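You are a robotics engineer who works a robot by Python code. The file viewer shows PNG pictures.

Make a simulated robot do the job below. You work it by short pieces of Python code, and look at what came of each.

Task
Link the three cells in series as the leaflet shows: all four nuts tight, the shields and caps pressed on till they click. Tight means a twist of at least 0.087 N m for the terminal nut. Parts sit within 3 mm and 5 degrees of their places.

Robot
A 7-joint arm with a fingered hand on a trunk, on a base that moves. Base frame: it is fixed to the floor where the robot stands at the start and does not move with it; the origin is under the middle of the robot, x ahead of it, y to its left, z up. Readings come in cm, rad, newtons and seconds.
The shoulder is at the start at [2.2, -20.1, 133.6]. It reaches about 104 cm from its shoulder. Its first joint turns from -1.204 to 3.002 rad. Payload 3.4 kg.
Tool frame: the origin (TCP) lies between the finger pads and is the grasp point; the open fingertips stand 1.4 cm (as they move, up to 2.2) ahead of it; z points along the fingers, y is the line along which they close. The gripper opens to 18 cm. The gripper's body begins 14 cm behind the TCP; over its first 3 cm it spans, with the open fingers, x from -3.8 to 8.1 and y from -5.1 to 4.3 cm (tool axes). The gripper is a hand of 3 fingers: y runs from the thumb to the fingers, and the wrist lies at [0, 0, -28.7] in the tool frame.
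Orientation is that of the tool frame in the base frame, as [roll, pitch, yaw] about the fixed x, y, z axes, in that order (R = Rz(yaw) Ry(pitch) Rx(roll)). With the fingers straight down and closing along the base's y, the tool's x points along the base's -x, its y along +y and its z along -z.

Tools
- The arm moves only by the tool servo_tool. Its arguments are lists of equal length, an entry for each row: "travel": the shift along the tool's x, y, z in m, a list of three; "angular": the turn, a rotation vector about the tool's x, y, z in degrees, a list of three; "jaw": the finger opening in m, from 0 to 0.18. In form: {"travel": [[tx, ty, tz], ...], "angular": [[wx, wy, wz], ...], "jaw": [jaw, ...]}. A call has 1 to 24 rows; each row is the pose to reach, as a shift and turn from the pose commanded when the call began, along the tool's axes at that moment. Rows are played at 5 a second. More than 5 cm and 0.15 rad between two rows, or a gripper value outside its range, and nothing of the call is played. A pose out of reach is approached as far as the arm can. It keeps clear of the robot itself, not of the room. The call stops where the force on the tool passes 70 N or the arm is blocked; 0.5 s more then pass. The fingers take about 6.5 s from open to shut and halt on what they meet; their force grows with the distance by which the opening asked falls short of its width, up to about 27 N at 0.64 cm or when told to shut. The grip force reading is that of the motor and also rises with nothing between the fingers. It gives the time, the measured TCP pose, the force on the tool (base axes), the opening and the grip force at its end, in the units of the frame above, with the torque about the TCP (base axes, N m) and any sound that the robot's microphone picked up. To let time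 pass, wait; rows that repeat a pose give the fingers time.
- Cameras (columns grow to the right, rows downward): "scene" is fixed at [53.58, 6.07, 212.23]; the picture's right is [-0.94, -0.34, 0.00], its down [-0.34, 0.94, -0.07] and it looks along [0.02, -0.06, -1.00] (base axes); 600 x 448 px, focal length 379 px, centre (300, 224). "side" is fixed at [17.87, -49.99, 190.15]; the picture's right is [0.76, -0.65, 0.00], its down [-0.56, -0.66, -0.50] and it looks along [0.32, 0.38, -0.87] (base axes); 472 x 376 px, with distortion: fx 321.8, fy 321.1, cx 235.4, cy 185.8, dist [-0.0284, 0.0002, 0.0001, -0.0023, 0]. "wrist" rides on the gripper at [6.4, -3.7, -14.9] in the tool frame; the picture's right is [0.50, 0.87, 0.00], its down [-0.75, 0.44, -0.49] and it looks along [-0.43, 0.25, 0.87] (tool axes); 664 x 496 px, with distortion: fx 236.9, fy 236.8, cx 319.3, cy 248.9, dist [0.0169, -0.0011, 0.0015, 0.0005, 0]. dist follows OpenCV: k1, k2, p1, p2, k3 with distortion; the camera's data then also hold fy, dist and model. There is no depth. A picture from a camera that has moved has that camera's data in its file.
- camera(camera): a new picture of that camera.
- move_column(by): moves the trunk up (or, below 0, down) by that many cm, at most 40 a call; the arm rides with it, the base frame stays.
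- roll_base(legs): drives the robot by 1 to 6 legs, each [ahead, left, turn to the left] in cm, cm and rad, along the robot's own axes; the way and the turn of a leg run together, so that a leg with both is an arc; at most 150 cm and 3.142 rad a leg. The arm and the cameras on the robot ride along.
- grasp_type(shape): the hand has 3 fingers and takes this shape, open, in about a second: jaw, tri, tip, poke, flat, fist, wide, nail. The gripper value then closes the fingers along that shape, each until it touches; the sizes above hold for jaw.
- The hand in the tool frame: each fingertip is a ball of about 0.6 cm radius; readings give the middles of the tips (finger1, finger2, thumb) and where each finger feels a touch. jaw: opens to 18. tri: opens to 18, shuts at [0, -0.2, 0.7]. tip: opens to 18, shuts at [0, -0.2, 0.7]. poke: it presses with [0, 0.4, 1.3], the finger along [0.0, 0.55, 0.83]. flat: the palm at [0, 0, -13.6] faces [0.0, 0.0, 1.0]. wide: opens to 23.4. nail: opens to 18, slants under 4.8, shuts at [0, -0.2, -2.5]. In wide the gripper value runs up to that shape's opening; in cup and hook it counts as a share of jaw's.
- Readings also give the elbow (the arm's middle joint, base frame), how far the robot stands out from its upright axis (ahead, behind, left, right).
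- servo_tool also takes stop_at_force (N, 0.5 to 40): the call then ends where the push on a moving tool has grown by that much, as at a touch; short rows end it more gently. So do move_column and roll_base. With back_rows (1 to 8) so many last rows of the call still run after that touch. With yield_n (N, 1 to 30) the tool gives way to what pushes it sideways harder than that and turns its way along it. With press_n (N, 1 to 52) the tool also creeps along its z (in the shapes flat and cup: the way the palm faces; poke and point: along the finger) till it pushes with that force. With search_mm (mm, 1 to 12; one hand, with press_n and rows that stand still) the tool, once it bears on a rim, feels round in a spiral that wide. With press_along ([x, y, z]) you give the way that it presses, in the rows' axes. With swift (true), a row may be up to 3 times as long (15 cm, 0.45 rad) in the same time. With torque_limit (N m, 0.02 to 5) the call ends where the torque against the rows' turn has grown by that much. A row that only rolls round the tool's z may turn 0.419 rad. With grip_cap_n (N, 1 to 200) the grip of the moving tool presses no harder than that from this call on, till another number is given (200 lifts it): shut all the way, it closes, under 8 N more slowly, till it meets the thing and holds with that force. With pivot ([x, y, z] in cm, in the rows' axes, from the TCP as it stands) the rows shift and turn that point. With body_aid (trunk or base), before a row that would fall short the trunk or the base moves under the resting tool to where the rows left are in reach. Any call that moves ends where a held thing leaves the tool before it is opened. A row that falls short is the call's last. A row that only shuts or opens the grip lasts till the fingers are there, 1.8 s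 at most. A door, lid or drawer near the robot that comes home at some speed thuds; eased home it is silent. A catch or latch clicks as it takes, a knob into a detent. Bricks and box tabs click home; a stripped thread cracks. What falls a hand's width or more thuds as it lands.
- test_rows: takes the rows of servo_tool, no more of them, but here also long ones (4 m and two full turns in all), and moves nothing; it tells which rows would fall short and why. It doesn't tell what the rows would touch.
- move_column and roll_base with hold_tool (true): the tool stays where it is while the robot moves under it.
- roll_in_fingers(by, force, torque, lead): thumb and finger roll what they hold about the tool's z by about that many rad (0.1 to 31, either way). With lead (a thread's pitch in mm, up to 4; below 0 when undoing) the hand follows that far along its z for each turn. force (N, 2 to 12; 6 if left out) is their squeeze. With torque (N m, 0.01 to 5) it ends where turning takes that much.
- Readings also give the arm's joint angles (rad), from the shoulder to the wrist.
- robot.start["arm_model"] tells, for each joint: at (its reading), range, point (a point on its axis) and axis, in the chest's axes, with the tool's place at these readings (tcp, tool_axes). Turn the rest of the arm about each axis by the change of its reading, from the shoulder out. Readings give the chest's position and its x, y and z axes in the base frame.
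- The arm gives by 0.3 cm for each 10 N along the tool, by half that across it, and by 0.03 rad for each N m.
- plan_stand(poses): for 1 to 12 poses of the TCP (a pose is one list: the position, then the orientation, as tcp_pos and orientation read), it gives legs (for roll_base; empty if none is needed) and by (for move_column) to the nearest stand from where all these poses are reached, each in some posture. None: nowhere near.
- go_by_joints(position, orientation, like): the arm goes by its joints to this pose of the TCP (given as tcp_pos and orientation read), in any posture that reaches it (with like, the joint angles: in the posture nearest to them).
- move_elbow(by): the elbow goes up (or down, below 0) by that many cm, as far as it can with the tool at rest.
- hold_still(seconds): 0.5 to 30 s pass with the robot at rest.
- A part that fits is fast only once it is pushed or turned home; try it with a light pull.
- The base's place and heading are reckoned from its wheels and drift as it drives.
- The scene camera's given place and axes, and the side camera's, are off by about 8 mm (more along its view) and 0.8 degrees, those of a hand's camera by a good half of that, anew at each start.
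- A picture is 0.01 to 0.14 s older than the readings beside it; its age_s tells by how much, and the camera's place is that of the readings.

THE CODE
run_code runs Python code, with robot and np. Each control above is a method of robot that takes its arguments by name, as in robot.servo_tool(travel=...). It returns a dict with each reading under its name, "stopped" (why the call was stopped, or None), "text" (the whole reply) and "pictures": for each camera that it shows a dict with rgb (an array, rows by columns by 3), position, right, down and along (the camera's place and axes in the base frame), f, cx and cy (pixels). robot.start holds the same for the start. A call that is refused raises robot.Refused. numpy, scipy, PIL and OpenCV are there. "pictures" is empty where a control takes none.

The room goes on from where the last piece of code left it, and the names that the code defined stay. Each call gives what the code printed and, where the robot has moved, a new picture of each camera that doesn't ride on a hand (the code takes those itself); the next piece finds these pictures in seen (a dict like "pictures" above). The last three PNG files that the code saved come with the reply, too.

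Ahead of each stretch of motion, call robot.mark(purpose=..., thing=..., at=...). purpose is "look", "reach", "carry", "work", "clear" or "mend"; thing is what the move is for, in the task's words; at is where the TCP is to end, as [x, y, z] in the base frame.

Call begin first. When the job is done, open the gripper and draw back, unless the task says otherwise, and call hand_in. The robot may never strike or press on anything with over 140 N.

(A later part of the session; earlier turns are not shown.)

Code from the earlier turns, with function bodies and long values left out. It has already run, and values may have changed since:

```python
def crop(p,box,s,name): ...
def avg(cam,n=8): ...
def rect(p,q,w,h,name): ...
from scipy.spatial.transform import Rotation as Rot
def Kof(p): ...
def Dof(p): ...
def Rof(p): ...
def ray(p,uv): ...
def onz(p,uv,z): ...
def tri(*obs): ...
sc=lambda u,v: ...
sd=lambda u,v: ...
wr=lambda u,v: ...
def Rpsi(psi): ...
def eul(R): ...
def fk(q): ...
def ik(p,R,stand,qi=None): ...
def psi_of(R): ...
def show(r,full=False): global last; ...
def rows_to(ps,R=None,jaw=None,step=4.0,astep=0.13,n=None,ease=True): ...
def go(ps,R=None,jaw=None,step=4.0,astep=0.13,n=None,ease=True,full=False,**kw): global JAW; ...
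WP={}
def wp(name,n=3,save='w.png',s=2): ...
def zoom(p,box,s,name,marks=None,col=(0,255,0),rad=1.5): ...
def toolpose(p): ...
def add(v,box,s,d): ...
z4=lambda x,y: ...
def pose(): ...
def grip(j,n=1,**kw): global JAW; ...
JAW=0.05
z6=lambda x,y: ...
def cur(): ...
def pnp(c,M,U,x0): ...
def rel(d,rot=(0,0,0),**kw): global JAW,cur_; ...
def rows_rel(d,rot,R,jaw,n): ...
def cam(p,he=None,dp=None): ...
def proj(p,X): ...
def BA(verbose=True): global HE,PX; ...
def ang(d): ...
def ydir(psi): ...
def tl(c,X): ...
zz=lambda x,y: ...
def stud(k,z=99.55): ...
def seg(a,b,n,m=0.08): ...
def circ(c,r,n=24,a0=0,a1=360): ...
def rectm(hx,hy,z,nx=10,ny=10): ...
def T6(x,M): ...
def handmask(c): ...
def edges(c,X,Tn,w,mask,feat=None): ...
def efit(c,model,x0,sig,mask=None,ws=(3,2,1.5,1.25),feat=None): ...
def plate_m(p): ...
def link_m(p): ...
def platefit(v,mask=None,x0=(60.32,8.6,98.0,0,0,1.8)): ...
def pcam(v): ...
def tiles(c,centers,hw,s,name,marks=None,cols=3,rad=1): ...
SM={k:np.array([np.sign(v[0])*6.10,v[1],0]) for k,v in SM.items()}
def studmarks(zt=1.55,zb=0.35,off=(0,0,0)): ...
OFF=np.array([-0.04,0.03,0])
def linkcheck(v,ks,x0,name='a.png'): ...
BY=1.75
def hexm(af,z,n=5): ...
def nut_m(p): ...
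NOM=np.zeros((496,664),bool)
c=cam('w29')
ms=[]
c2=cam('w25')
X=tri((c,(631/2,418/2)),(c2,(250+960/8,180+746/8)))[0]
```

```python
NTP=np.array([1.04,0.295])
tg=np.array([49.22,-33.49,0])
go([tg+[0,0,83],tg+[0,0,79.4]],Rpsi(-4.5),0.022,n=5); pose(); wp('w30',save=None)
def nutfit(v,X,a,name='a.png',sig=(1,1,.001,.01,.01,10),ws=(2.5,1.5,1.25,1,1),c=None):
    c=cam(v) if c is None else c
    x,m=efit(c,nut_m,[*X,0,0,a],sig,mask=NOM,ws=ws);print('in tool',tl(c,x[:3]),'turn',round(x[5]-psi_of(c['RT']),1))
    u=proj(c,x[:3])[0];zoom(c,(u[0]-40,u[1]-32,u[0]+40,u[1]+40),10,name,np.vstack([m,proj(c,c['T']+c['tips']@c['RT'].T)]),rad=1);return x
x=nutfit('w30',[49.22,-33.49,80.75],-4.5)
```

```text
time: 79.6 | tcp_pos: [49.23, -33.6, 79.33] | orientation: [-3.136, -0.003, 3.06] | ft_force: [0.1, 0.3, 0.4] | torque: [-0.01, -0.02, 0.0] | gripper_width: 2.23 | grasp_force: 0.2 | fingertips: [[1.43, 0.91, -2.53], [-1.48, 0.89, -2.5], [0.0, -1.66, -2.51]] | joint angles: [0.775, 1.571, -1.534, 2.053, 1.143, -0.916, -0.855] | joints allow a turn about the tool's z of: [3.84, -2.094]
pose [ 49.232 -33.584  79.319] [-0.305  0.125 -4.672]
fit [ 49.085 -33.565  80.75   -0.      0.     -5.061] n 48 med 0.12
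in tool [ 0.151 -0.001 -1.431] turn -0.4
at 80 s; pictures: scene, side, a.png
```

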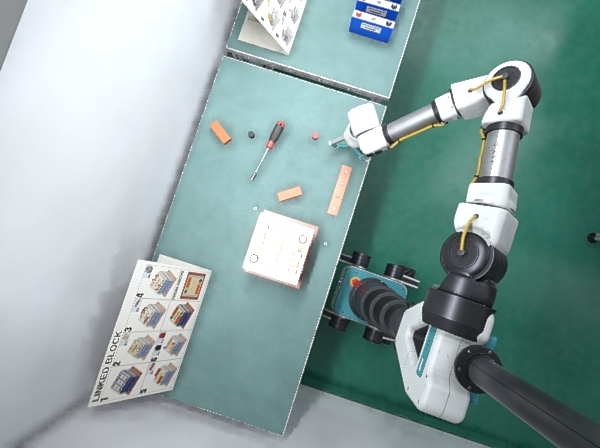

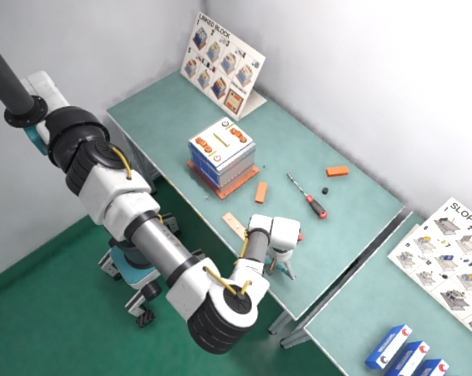

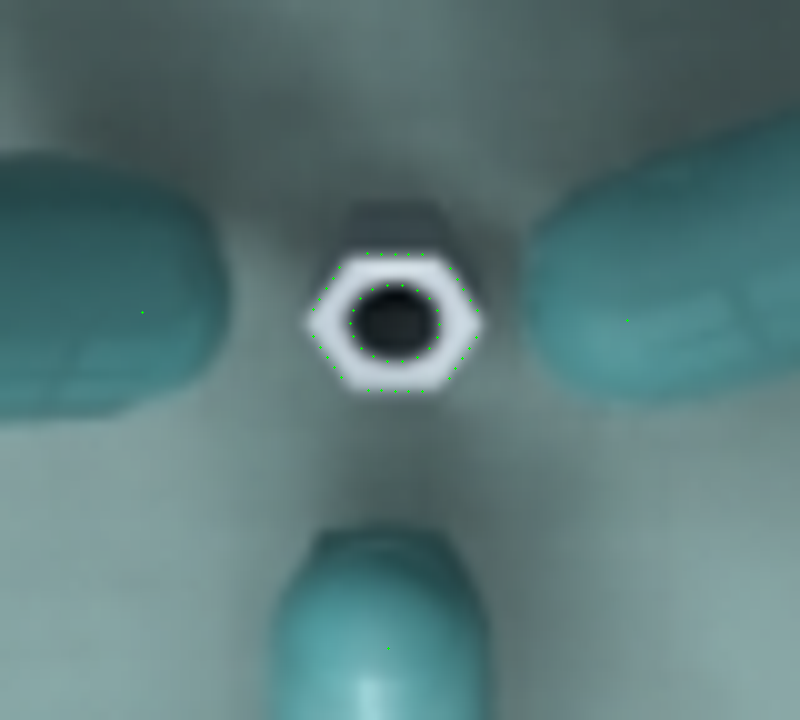

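```python
r=rel([[-0.1,0.03,-z] for z in (0.4,0.8,1.05,1.25,1.45,1.6,1.75,1.9)],jaw=0.019,stop_at_force=2.5); pose(); wp('w31',save=None)
x=nutfit('w31',[49.1,-33.55,80.75],-4.5)
if r['stopped'] and np.linalg.norm(tl(cam('w31'),x[:3])[:2])<0.25:
    grip(0.0,1,grip_cap_n=5); pose(); wp('w32',save=None); nutfit('w32',x[:3],-4.5,'b.png')
```

```text
time: 81.4 | tcp_pos: [49.09, -33.46, 78.28] | orientation: [-3.136, -0.001, 3.06] | ft_force: [1.0, 0.0, 0.9] | torque: [0.01, -0.01, 0.0] | gripper_width: 1.89 | grasp_force: 0.0 | fingertips: [[1.29, 0.78, -2.55], [-1.41, 0.79, -2.53], [-0.02, -1.57, -2.51]] | touch: [-, -, [-0.06, -1.51, -1.81]] | joint angles: [0.757, 1.557, -1.543, 2.039, 1.122, -0.894, -0.843] | joints allow a turn about the tool's z of: [3.84, -2.094] | stopped in row 6: the force on the tool changed by as much as was asked; the commanded pose now lies on the row's line, as far along as the tool got
pose [ 49.085 -33.494  78.243] [-0.274  0.052 -4.653]
fit [ 49.162 -33.552  80.75    0.      0.     -4.552] n 48 med 0.19
in tool [-0.079 -0.064 -2.507] turn 0.1
time: 82.6 | tcp_pos: [49.05, -33.46, 78.24] | orientation: [-3.136, -0.003, 3.06] | ft_force: [-0.2, 0.5, 0.0] | mean force: [0.07, -0.44, 0.93] | torque: [0.01, -0.02, 0.06] | gripper_width: 0.7 | grasp_force: 5.3 | fingertips: [[0.76, 0.47, -2.47], [-0.82, 0.41, -2.58], [-0.07, -0.89, -2.55]] | touch: [[0.51, 0.36, -2.52], [-0.4, 0.27, -2.47], [0.03, -0.47, -2.47]] | joint angles: [0.757, 1.557, -1.543, 2.037, 1.122, -0.894, -0.843] | joints allow a turn about the tool's z of: [3.84, -2.094]
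pose [ 49.053 -33.489  78.203] [-0.255  0.12  -4.658]
fit [ 49.084 -33.479  80.75   -0.      0.    -41.31 ] n 34 med 0.14
in tool [-0.024  0.002 -2.547] turn -36.7
at 83 s; pictures: scene, side, a.png, b.png
```

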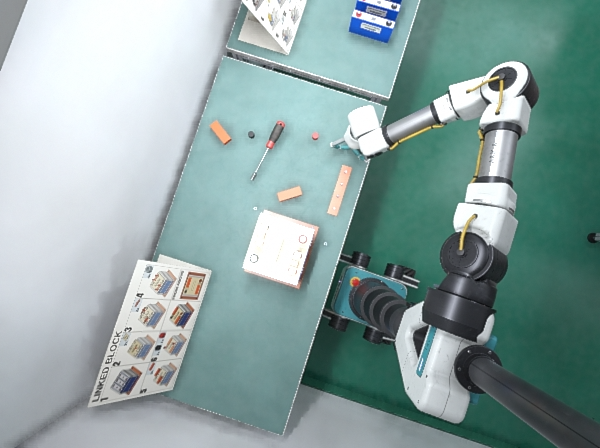

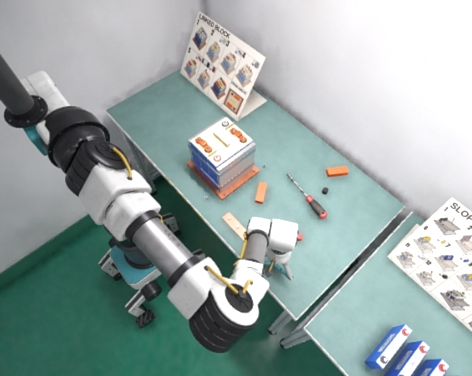

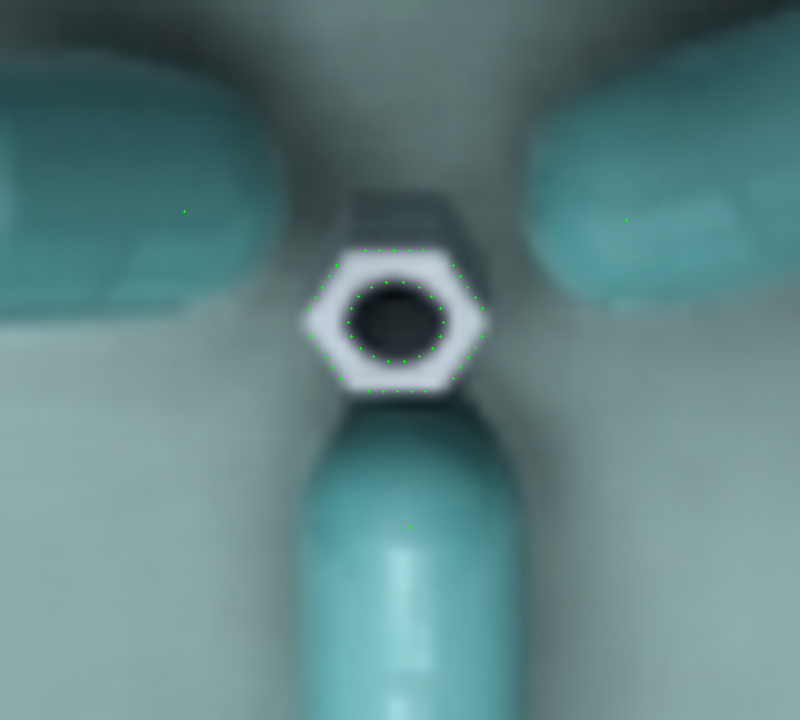

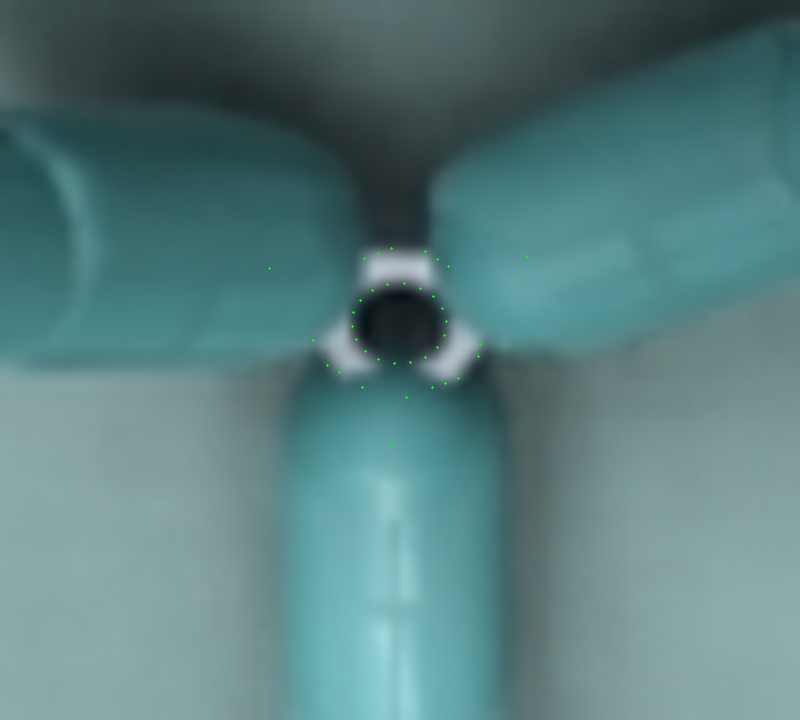

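```python
tg=stud('FR',0)
robot.mark(purpose='carry',thing='terminal nut',at=(tg+[0,0,97.9]).tolist())
r=rel([[0,0,0.6],[0,0,1.4],[0,0,2.6]]); wp('w33',save=None); zoom(WP['w33'],(275,215,355,287),10,'a.png')
if r['gripper_width']>0.4:
    go([[50.5,-31,91],[56,-19,100.5],[63,-3,102],tg+[0,0,99.4]],Rpsi(BY),step=3.4); pose(); wp('w34',save='b.png'); platefit('w34'); c=pcam('w34')
    zoom(c,(275,205,355,277),10,'c.png',proj(c,SM['FR']+OFF+[0,0,1.55])); print(tl(c,SM['FR']+OFF+[0,0,1.55]))
```

```text
time: 83.7 | tcp_pos: [49.02, -33.34, 80.56] | orientation: [-3.136, -0.001, 3.06] | ft_force: [0.0, 0.8, 0.4] | torque: [0.01, 0.02, -0.02] | gripper_width: 0.7 | grasp_force: 4.8 | fingertips: [[0.76, 0.47, -2.47], [-0.82, 0.41, -2.58], [0.04, -0.92, -2.61]] | touch: [[0.42, 0.33, -2.53], [-0.46, 0.23, -2.49], [0.05, -0.51, -2.43]] | joint angles: [0.775, 1.599, -1.511, 2.089, 1.155, -0.937, -0.855] | joints allow a turn about the tool's z of: [3.84, -2.094]
time: 87.8 | tcp_pos: [66.47, 3.7, 99.62] | orientation: [3.135, 0.005, -3.114] | ft_force: [0.0, 0.9, 0.0] | torque: [-0.02, 0.01, 0.0] | gripper_width: 0.7 | grasp_force: 4.4 | fingertips: [[0.87, 0.39, -2.52], [-0.79, 0.51, -2.54], [-0.04, -0.97, -2.46]] | touch: [[0.54, 0.16, -2.44], [-0.43, 0.17, -2.5], [-0.05, -0.46, -2.53]] | joint angles: [1.185, 0.764, -1.255, 2.128, 1.344, -1.744, -0.302] | joints allow a turn about the tool's z of: [3.316, -2.618]
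pose [66.447  3.755 99.596] [ 0.339 -0.305  1.601]
fit [60.32   8.633 98.09   0.229 -0.226  1.732] n 96 med 0.13
[-0.077  0.085 -0.047]
at 88 s; pictures: scene, side, a.png, b.png, c.png
```

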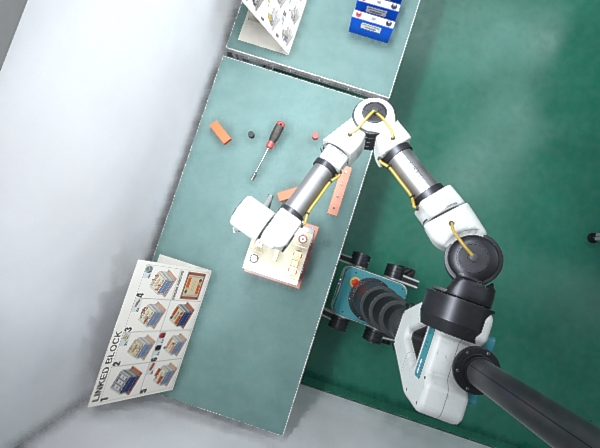

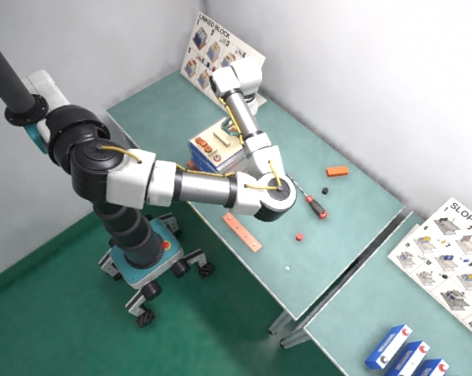

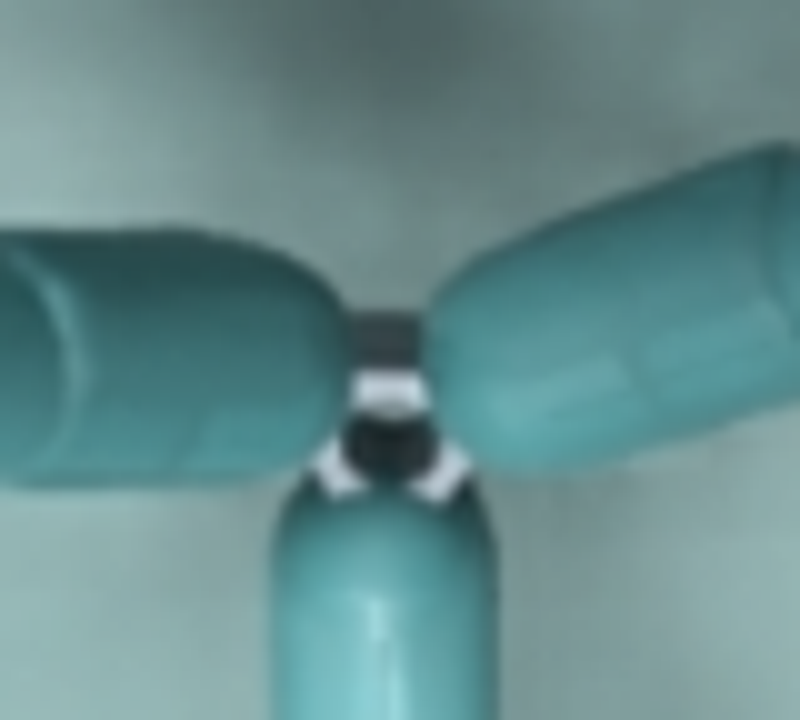

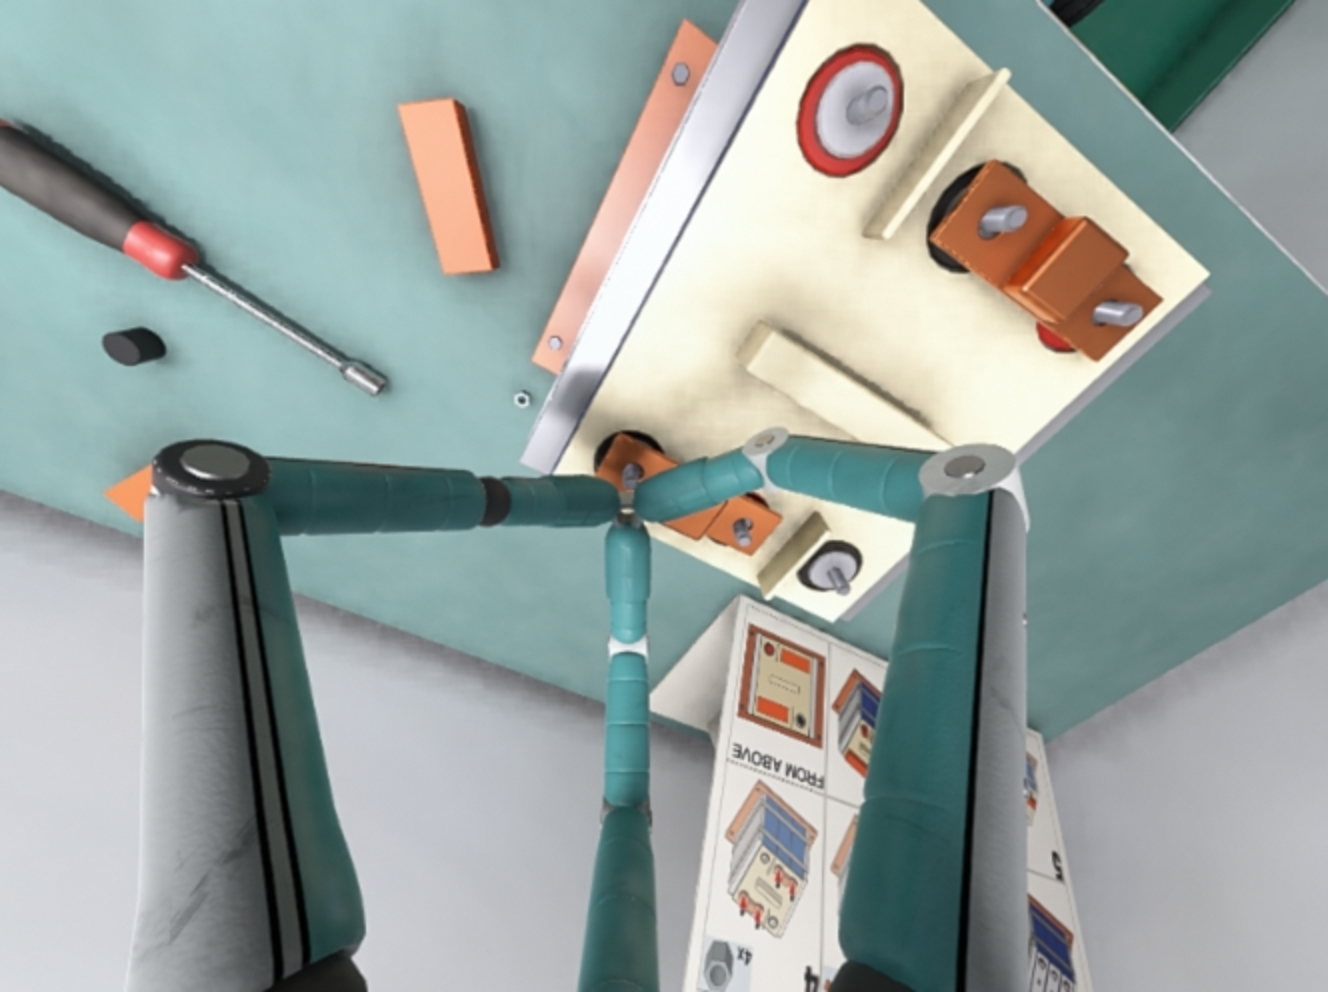

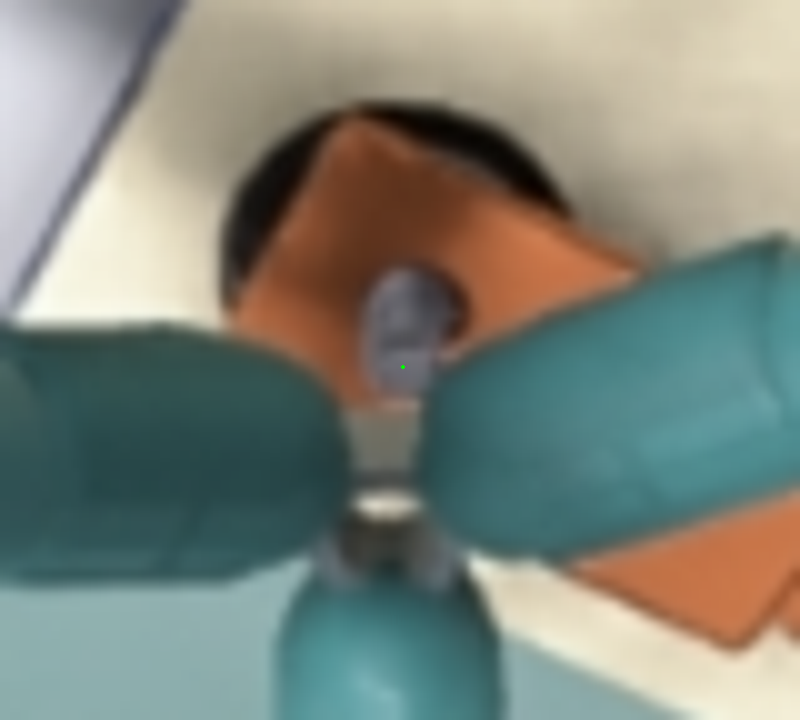

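```python
def intool(c,uv,z):
    o,d=ray(c,uv);o=tl(c,o);d=d@c['RT'];return o+d*(z-o[2])/d[2]
c=cam('w34');n=intool(c,(313.7,258.7),-2.55);s=intool(c,(315.2,241.6),-0.05);print(n,s)
d=c['RT']@(s-n);print(d)
r=rel([[d[0],d[1],-z] for z in (0.5,1.0,1.35,1.6,1.8,1.95,2.1,2.25,2.4,2.55)],rot=(-0.15,0.1,0),stop_at_force=2.5); pose(); wp('w35',save=None); platefit('w35'); c=pcam('w35')
zoom(c,(275,205,355,277),10,'c.png',proj(c,SM['FR']+OFF+[0,0,1.55])); print(tl(c,SM['FR']+OFF+[0,0,1.55]))
```

```text
[ 0.016 -0.037 -2.55 ] [-0.072  0.077 -0.05 ]
[ 0.098  0.131 -2.499]
time: 90.2 | tcp_pos: [66.52, 3.83, 97.51] | orientation: [-3.138, 0.001, -3.113] | ft_force: [-2.0, 0.1, -0.4] | torque: [-0.01, -0.05, -0.02] | gripper_width: 0.7 | grasp_force: 4.7 | fingertips: [[0.96, 0.49, -2.46], [-0.86, 0.39, -2.54], [-0.04, -0.97, -2.46]] | touch: [[0.48, 0.23, -2.49], [-0.33, 0.13, -2.53], [-0.06, -0.46, -2.49]] | joint angles: [1.157, 0.754, -1.281, 2.107, 1.302, -1.726, -0.311] | joints allow a turn about the tool's z of: [3.316, -2.618] | stopped in row 9: the force on the tool changed by as much as was asked; the commanded pose now lies on the row's line, as far along as the tool got
pose [66.523  3.801 97.489] [-0.278 -0.053  1.642]
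fit [60.323  8.571 98.072  0.053  0.07   1.738] n 87 med 0.13
[-0.011 -0.025 -2.121]
at 90 s; pictures: scene, side, c.png
```

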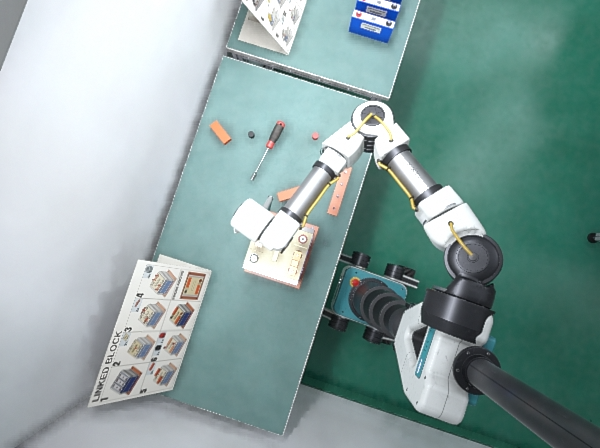

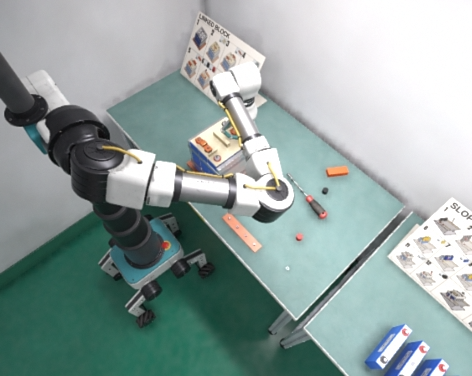

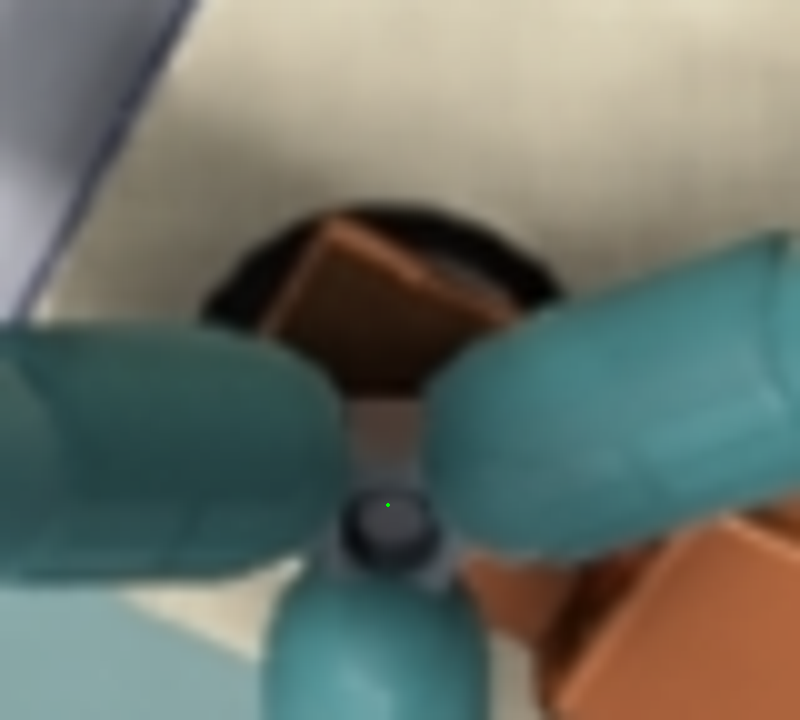

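```python
robot.mark(purpose='work',thing='terminal nut',at=(stud('FR',97.0)).tolist())
r=show(robot.roll_in_fingers(by=12.5,force=6,torque=0.13,lead=1.0),True); pose(); wp('w36',save='b.png'); platefit('w36'); c=pcam('w36')
zoom(c,(275,205,355,277),10,'c.png',proj(c,SM['FR']+OFF+[0,0,1.55])); print(tl(c,SM['FR']+OFF+[0,0,1.55]))
```

```text
time: 130.4
tcp_pos: [66.47, 3.73, 98.16]
orientation: [3.14, -0.01, 0.795]
ft_force: [-1.0, 2.7, 0.4]
mean force: [-1.25, 1.56, 0.15]
torque: [-0.02, -0.03, 0.01]
gripper_width: 0.04
grasp_force: 6.5
shape: nail
fingertips: [[0.5, 0.31, -2.6], [-0.37, 0.23, -2.58], [-0.1, -0.56, -2.48]]
joint angles: [0.937, 0.677, -1.005, 2.117, 1.194, -1.911, 2.004]
elbow: [45.74, -24.94, 116.22]
trunk travel left (down, up): [-44.1, 10.2]
robot x, y, heading: [17.09, 17.56, -0.002]
stands out: [57.5, 28.8, 27.1, 50.7]
chest position: [17.49, 17.04, 133.49]
chest axes: [[1.0, 0.0004, -0.0083], [-0.0003, 1.0, 0.0033], [0.0083, -0.0033, 1.0]]
fingers rolled: 6.109
strokes: 7
stopped: the grip shut on nothing
pose [66.447  3.714 98.132] [   0.114    0.557 -134.422]
fit [60.229  8.48  98.018  0.147 -0.036  1.475] n 69 med 0.24
[-0.044  0.015 -1.428]
at 130 s; pictures: scene, side, b.png, c.png
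```

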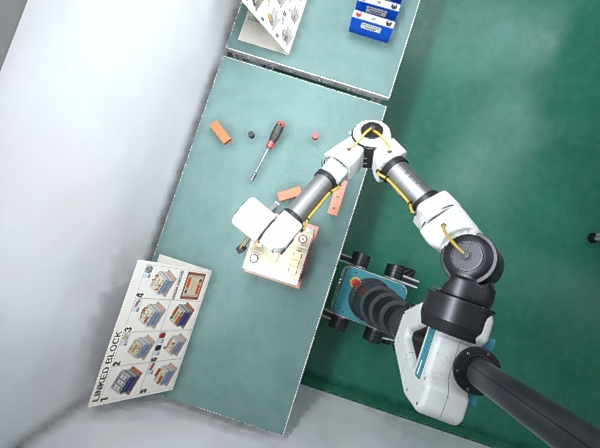

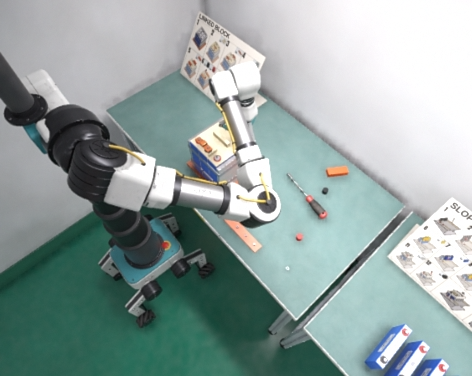

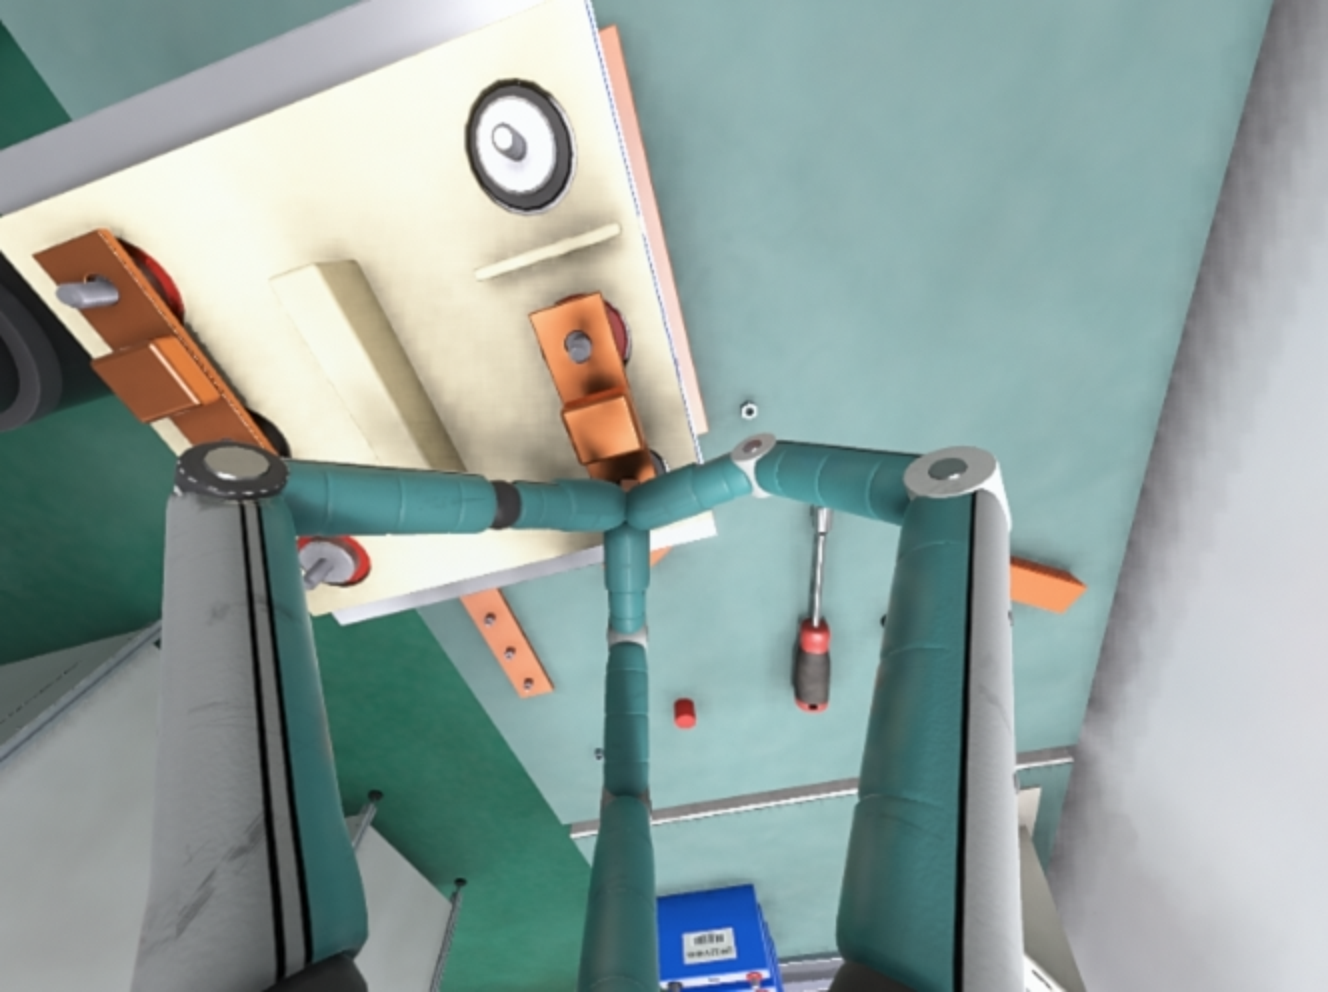

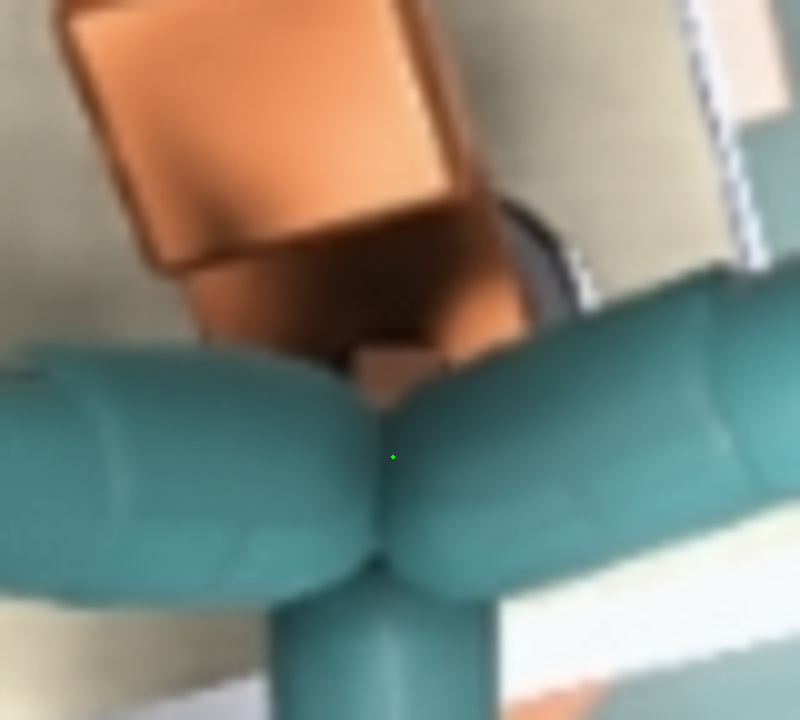

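```python
def rowsrun(D,A,J,**kw):
    global JAW
    t,R=cur();n=len(D);J=[J]*n if np.isscalar(J) else list(J)
    r=robot.servo_tool(travel=(np.array(D,float)@R/100).tolist(),angular=[[0,0,float(a)] for a in A],jaw=[float(j) for j in J],**kw);JAW=J[-1];return show(r)
robot.mark(purpose='mend',thing='terminal nut',at=(stud('FR',100.6)).tolist())
rel([[0,0,0.8],[0,0,2.2],[0,0,3.6],[0,0,4.3]],jaw=0.03); wp('w37',save=None); zoom(WP['w37'],(265,150,365,250),10,'a.png')
show(robot.grasp_type(shape='tip'))
for nm,tr,an in [('pure',[[0,0,0]]*3,[[0,0,-22*i] for i in (1,2,3)]),('withz',[[0,0,0.0001*i] for i in (1,2,3)],[[0,0,-22*i] for i in (1,2,3)]),('withxyz',[[0.001*i,0,0.003*i] for i in (1,2,3)],[[0.1*i,0,-22*i] for i in (1,2,3)]),('far',[[0,0,0]]*12,[[0,0,-23*i] for i in range(1,13)])]:
    print(nm,robot.test_rows(travel=tr,angular=an,jaw=[0.02]*len(tr))['text'])
```

```text
time: 131.6 | tcp_pos: [66.46, 3.7, 102.29] | orientation: [3.14, -0.01, 0.795] | ft_force: [0.2, 0.8, -0.5] | torque: [-0.01, -0.02, 0.01] | gripper_width: 2.9 | grasp_force: 0.2 | fingertips: [[1.79, 1.13, -2.52], [-1.79, 1.01, -2.55], [-0.07, -2.1, -2.39]] | joint angles: [1.152, 0.742, -1.141, 2.142, 1.365, -1.84, 2.079] | joints allow a turn about the tool's z of: [0.873, -5.061]
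time: 132.5 | tcp_pos: [66.48, 3.69, 102.3] | orientation: [3.14, -0.01, 0.795] | ft_force: [-0.1, 0.2, 0.2] | torque: [0.0, -0.01, 0.02] | gripper_width: 17.51 | grasp_force: 0.1 | fingertips: [[8.11, 4.73, 0.78], [-8.07, 4.68, 0.84], [-0.09, -9.35, 0.69]] | joint angles: [1.152, 0.742, -1.141, 2.14, 1.365, -1.84, 2.077]
pure every row is in reach
fingertips at the last pose, as now bent (base frame): [[67.8, 13.1, 101.7], [73.8, -2.0, 101.7], [57.7, 0.3, 101.6]]
withz every row is in reach
fingertips at the last pose, as now bent (base frame): [[67.8, 13.1, 101.7], [73.8, -2.0, 101.6], [57.7, 0.3, 101.6]]
withxyz every row is in reach
fingertips at the last pose, as now bent (base frame): [[68.0, 13.3, 100.8], [74.0, -1.7, 100.7], [57.9, 0.5, 100.7]]
far every row is in reach
fingertips at the last pose, as now bent (base frame): [[69.9, -4.9, 101.6], [57.2, 5.1, 101.5], [72.3, 11.2, 101.8]]
at 133 s; pictures: scene, side, a.png
```

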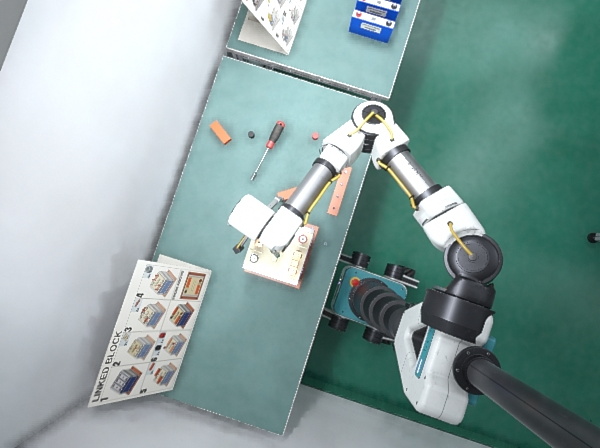

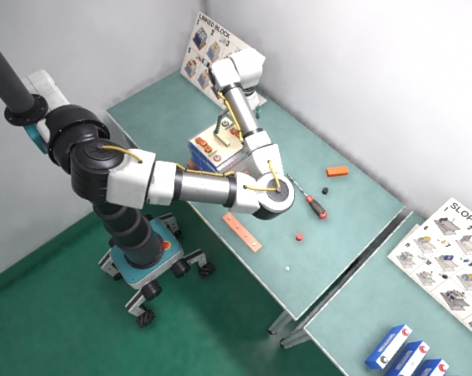

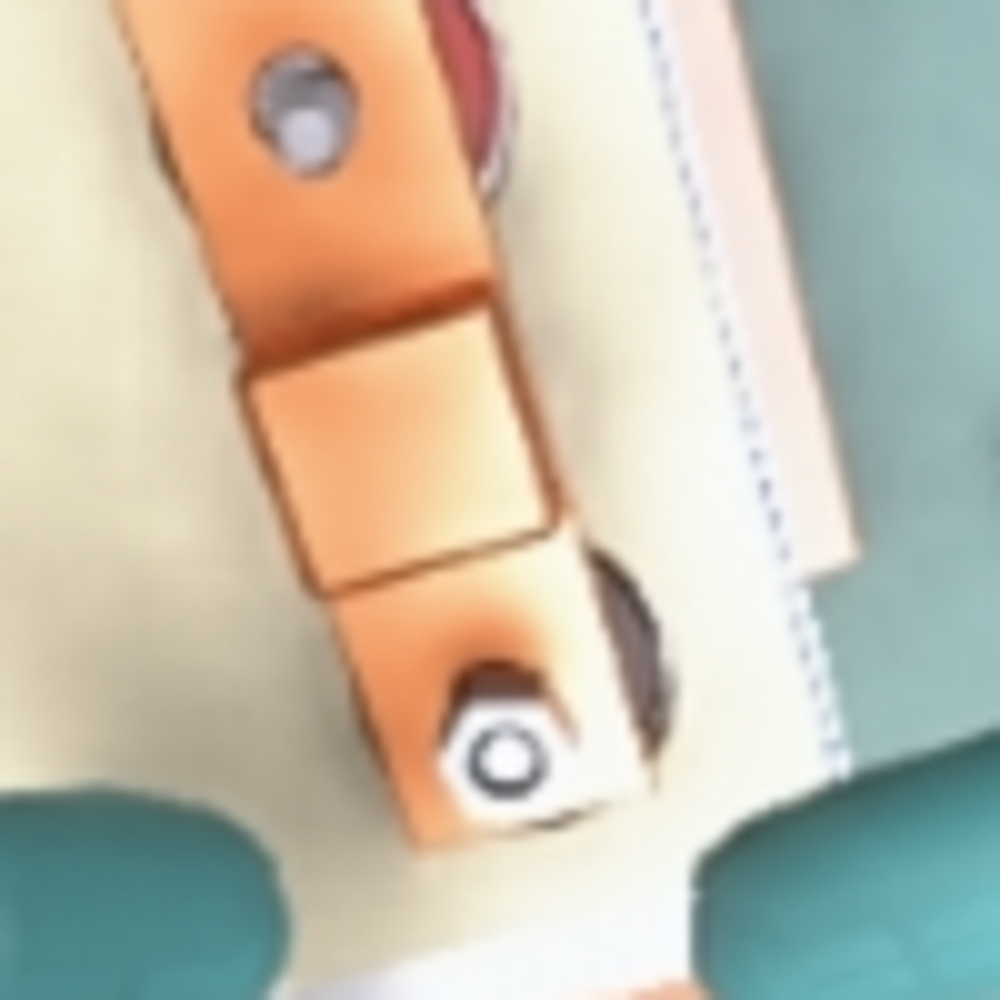

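```python
def spin_to(p,psi,jaw,n,turn=None,**kw):
    global JAW
    t,R=cur();a=(psi_of(R)-psi) if turn is None else turn
    s=np.arange(1,n+1)/n
    err=Rot.from_matrix(R.T@Rpsi(psi)@Rot.from_euler('z',-a,degrees=True).as_matrix()).as_rotvec()
    an=[]
    for u in s:
        v=(Rot.from_rotvec(err*u)*Rot.from_euler('z',a*u,degrees=True)).as_rotvec();m=np.linalg.norm(v)
        if abs(a*u)>90 and v[2]*a<0: v=v*(m-2*np.pi)/m
        an.append(np.degrees(v).tolist())
    r=robot.servo_tool(travel=(np.outer(s,np.array(p)-t)@R/100).tolist(),angular=an,jaw=[jaw]*n,**kw);JAW=jaw;return show(r)
robot.mark(purpose='reach',thing='terminal nut',at=(stud('FR',100.2)).tolist())
go([66.52,3.8,102.0],Rpsi(3),0.016,n=24); pose(); wp('w38',save=None)
x=nutfit('w38',[66.52,3.8,99.62],45.6);platefit('w38')
```

```text
time: 137.9 | tcp_pos: [66.55, 3.82, 102.25] | orientation: [-3.14, 0.001, -3.084] | ft_force: [1.1, 1.2, 0.2] | torque: [0.01, 0.02, -0.02] | gripper_width: 1.61 | grasp_force: 0.0 | fingertips: [[1.17, 0.67, 0.73], [-1.33, 0.79, 0.69], [0.02, -1.52, 0.73]] | joint angles: [1.295, 0.771, -1.314, 2.131, 1.426, -1.73, -0.307] | joints allow a turn about the tool's z of: [3.316, -2.618]
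pose [ 66.533   3.812 102.174] [-0.12  -0.085  3.385]
fit [66.636  3.859 99.62   0.     0.    42.455] n 36 med 0.26
in tool [-0.102  0.046  2.554] turn 39.1
fit [60.38   8.569 98.061  0.099 -0.197  1.775] n 105 med 0.1
at 138 s; pictures: scene, side, a.png
```

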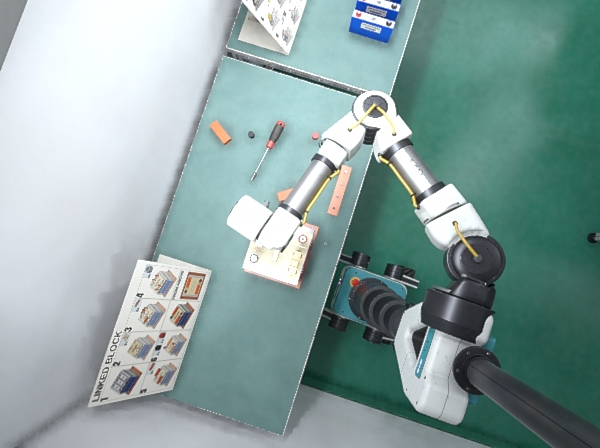

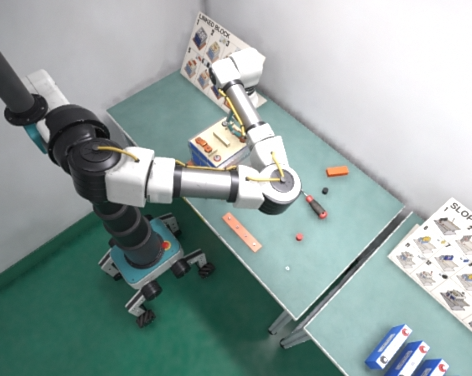

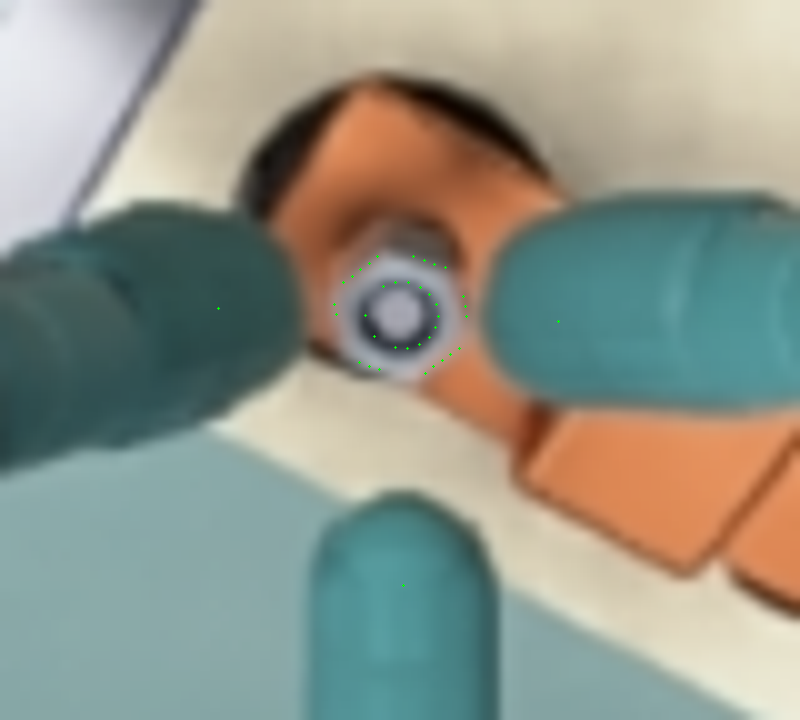

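```python
r=rel([[0.08,0.03,-z] for z in (0.5,1.0,1.4,1.65,1.85,2.0,2.15,2.3)],stop_at_force=2.5); pose(); wp('w39',save=None);zoom(WP['w39'],(275,195,355,267),10,'a.png')
robot.mark(purpose='work',thing='terminal nut',at=(stud('FR',100.1)).tolist())
grip(0.0,1,grip_cap_n=10); pose(); wp('w40',save=None);zoom(WP['w40'],(275,195,355,267),10,'b.png')
```

```text
time: 140.0 | tcp_pos: [66.66, 3.87, 100.31] | orientation: [3.141, 0.001, -3.084] | ft_force: [-0.4, 0.2, 2.1] | torque: [0.01, 0.02, 0.02] | gripper_width: 1.63 | grasp_force: 0.1 | fingertips: [[1.17, 0.67, 0.73], [-1.33, 0.79, 0.69], [0.02, -1.52, 0.73]] | touch: [[1.11, 0.72, 1.43], -, -] | joint angles: [1.265, 0.771, -1.33, 2.122, 1.388, -1.705, -0.318] | joints allow a turn about the tool's z of: [3.316, -2.618] | stopped in row 8: the force on the tool changed by as much as was asked; the commanded pose now lies on the row's line, as far along as the tool got
pose [ 66.651   3.811 100.315] [-0.067 -0.056  3.304]
time: 141.2 | tcp_pos: [66.67, 3.84, 100.28] | orientation: [-3.14, 0.001, -3.086] | ft_force: [0.9, -1.8, 0.4] | mean force: [0.42, -0.39, 1.37] | torque: [0.01, -0.01, -0.01] | gripper_width: 1.0 | grasp_force: 7.2 | fingertips: [[0.94, 0.44, 0.69], [-0.82, 0.3, 0.63], [-0.01, -0.86, 0.65]] | touch: [[0.66, 0.31, 0.8], [-0.32, 0.08, 0.62], [0.03, -0.49, 0.66]] | joint angles: [1.265, 0.771, -1.332, 2.122, 1.386, -1.705, -0.316] | joints allow a turn about the tool's z of: [3.316, -2.618]
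pose [ 66.663   3.785 100.284] [-0.141 -0.056  3.226]
at 141 s; pictures: scene, side, a.png, b.png
```

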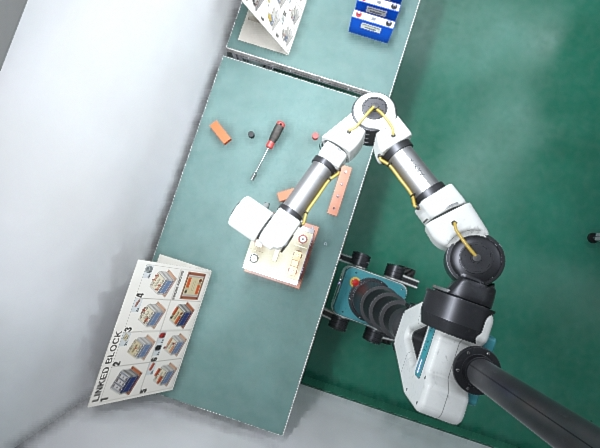

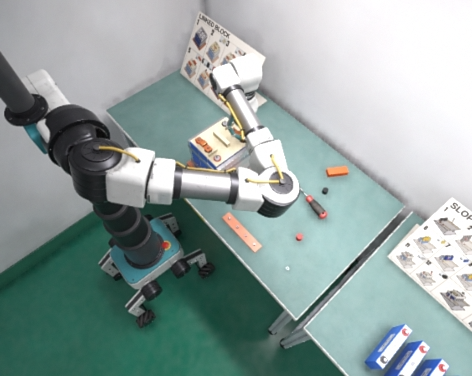

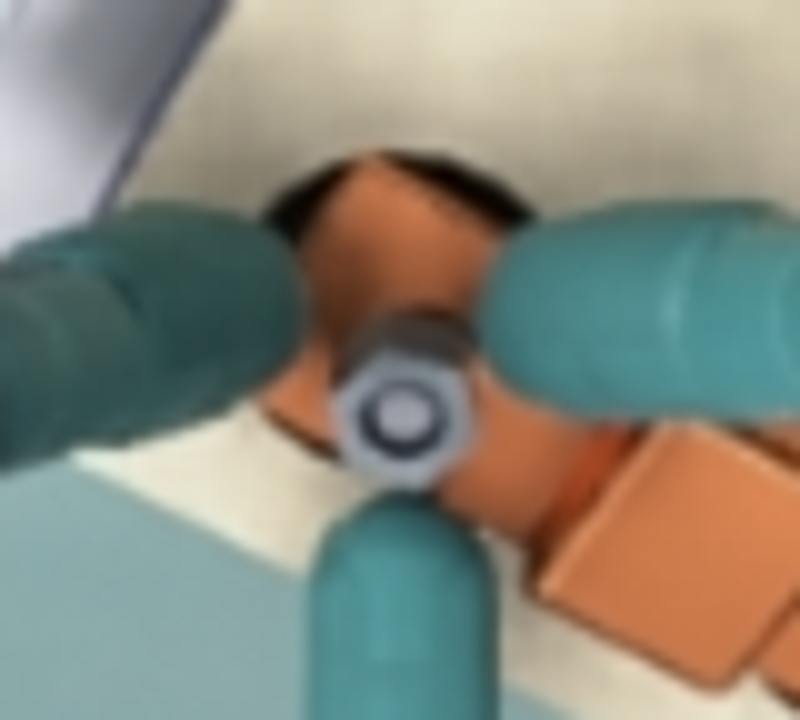

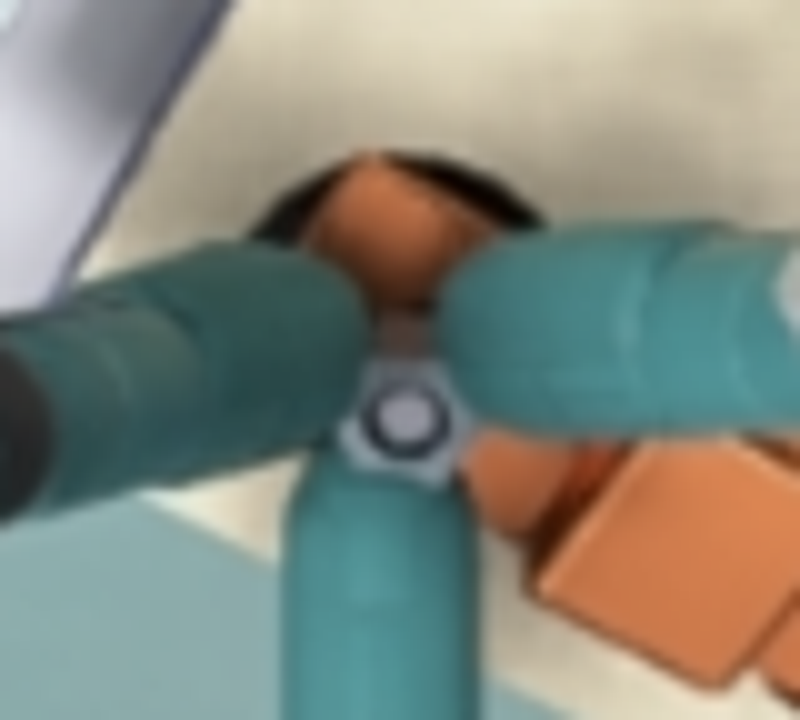

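```python
n=15
r=rowsrun([[-0.08,-0.02,-0.03*(i+1)/n] for i in range(n)],[8*(i+1) for i in range(n)],0.0,torque_limit=0.12,grip_cap_n=12); pose(); wp('w41',save=None);zoom(WP['w41'],(275,195,355,267),10,'b.png')
```

```text
time: 145.6 | tcp_pos: [65.96, 4.28, 100.27] | orientation: [-3.134, 0.003, 1.103] | ft_force: [-3.3, 4.4, 0.7] | torque: [0.03, -0.01, 0.01] | gripper_width: 0.01 | grasp_force: 11.9 | fingertips: [[0.22, 0.05, 0.7], [-0.59, -0.52, 0.71], [-0.01, -0.74, 0.73]] | joint angles: [1.148, 0.74, -1.197, 2.128, 1.347, -1.798, 1.773] | joints allow a turn about the tool's z of: [1.222, -4.712] | stopped in row 15: the held thing left the tool; the commanded pose is now the measured one
pose [ 65.934   4.291 100.253] [  -0.502   -0.204 -116.742]
at 146 s; pictures: scene, side, b.png
```

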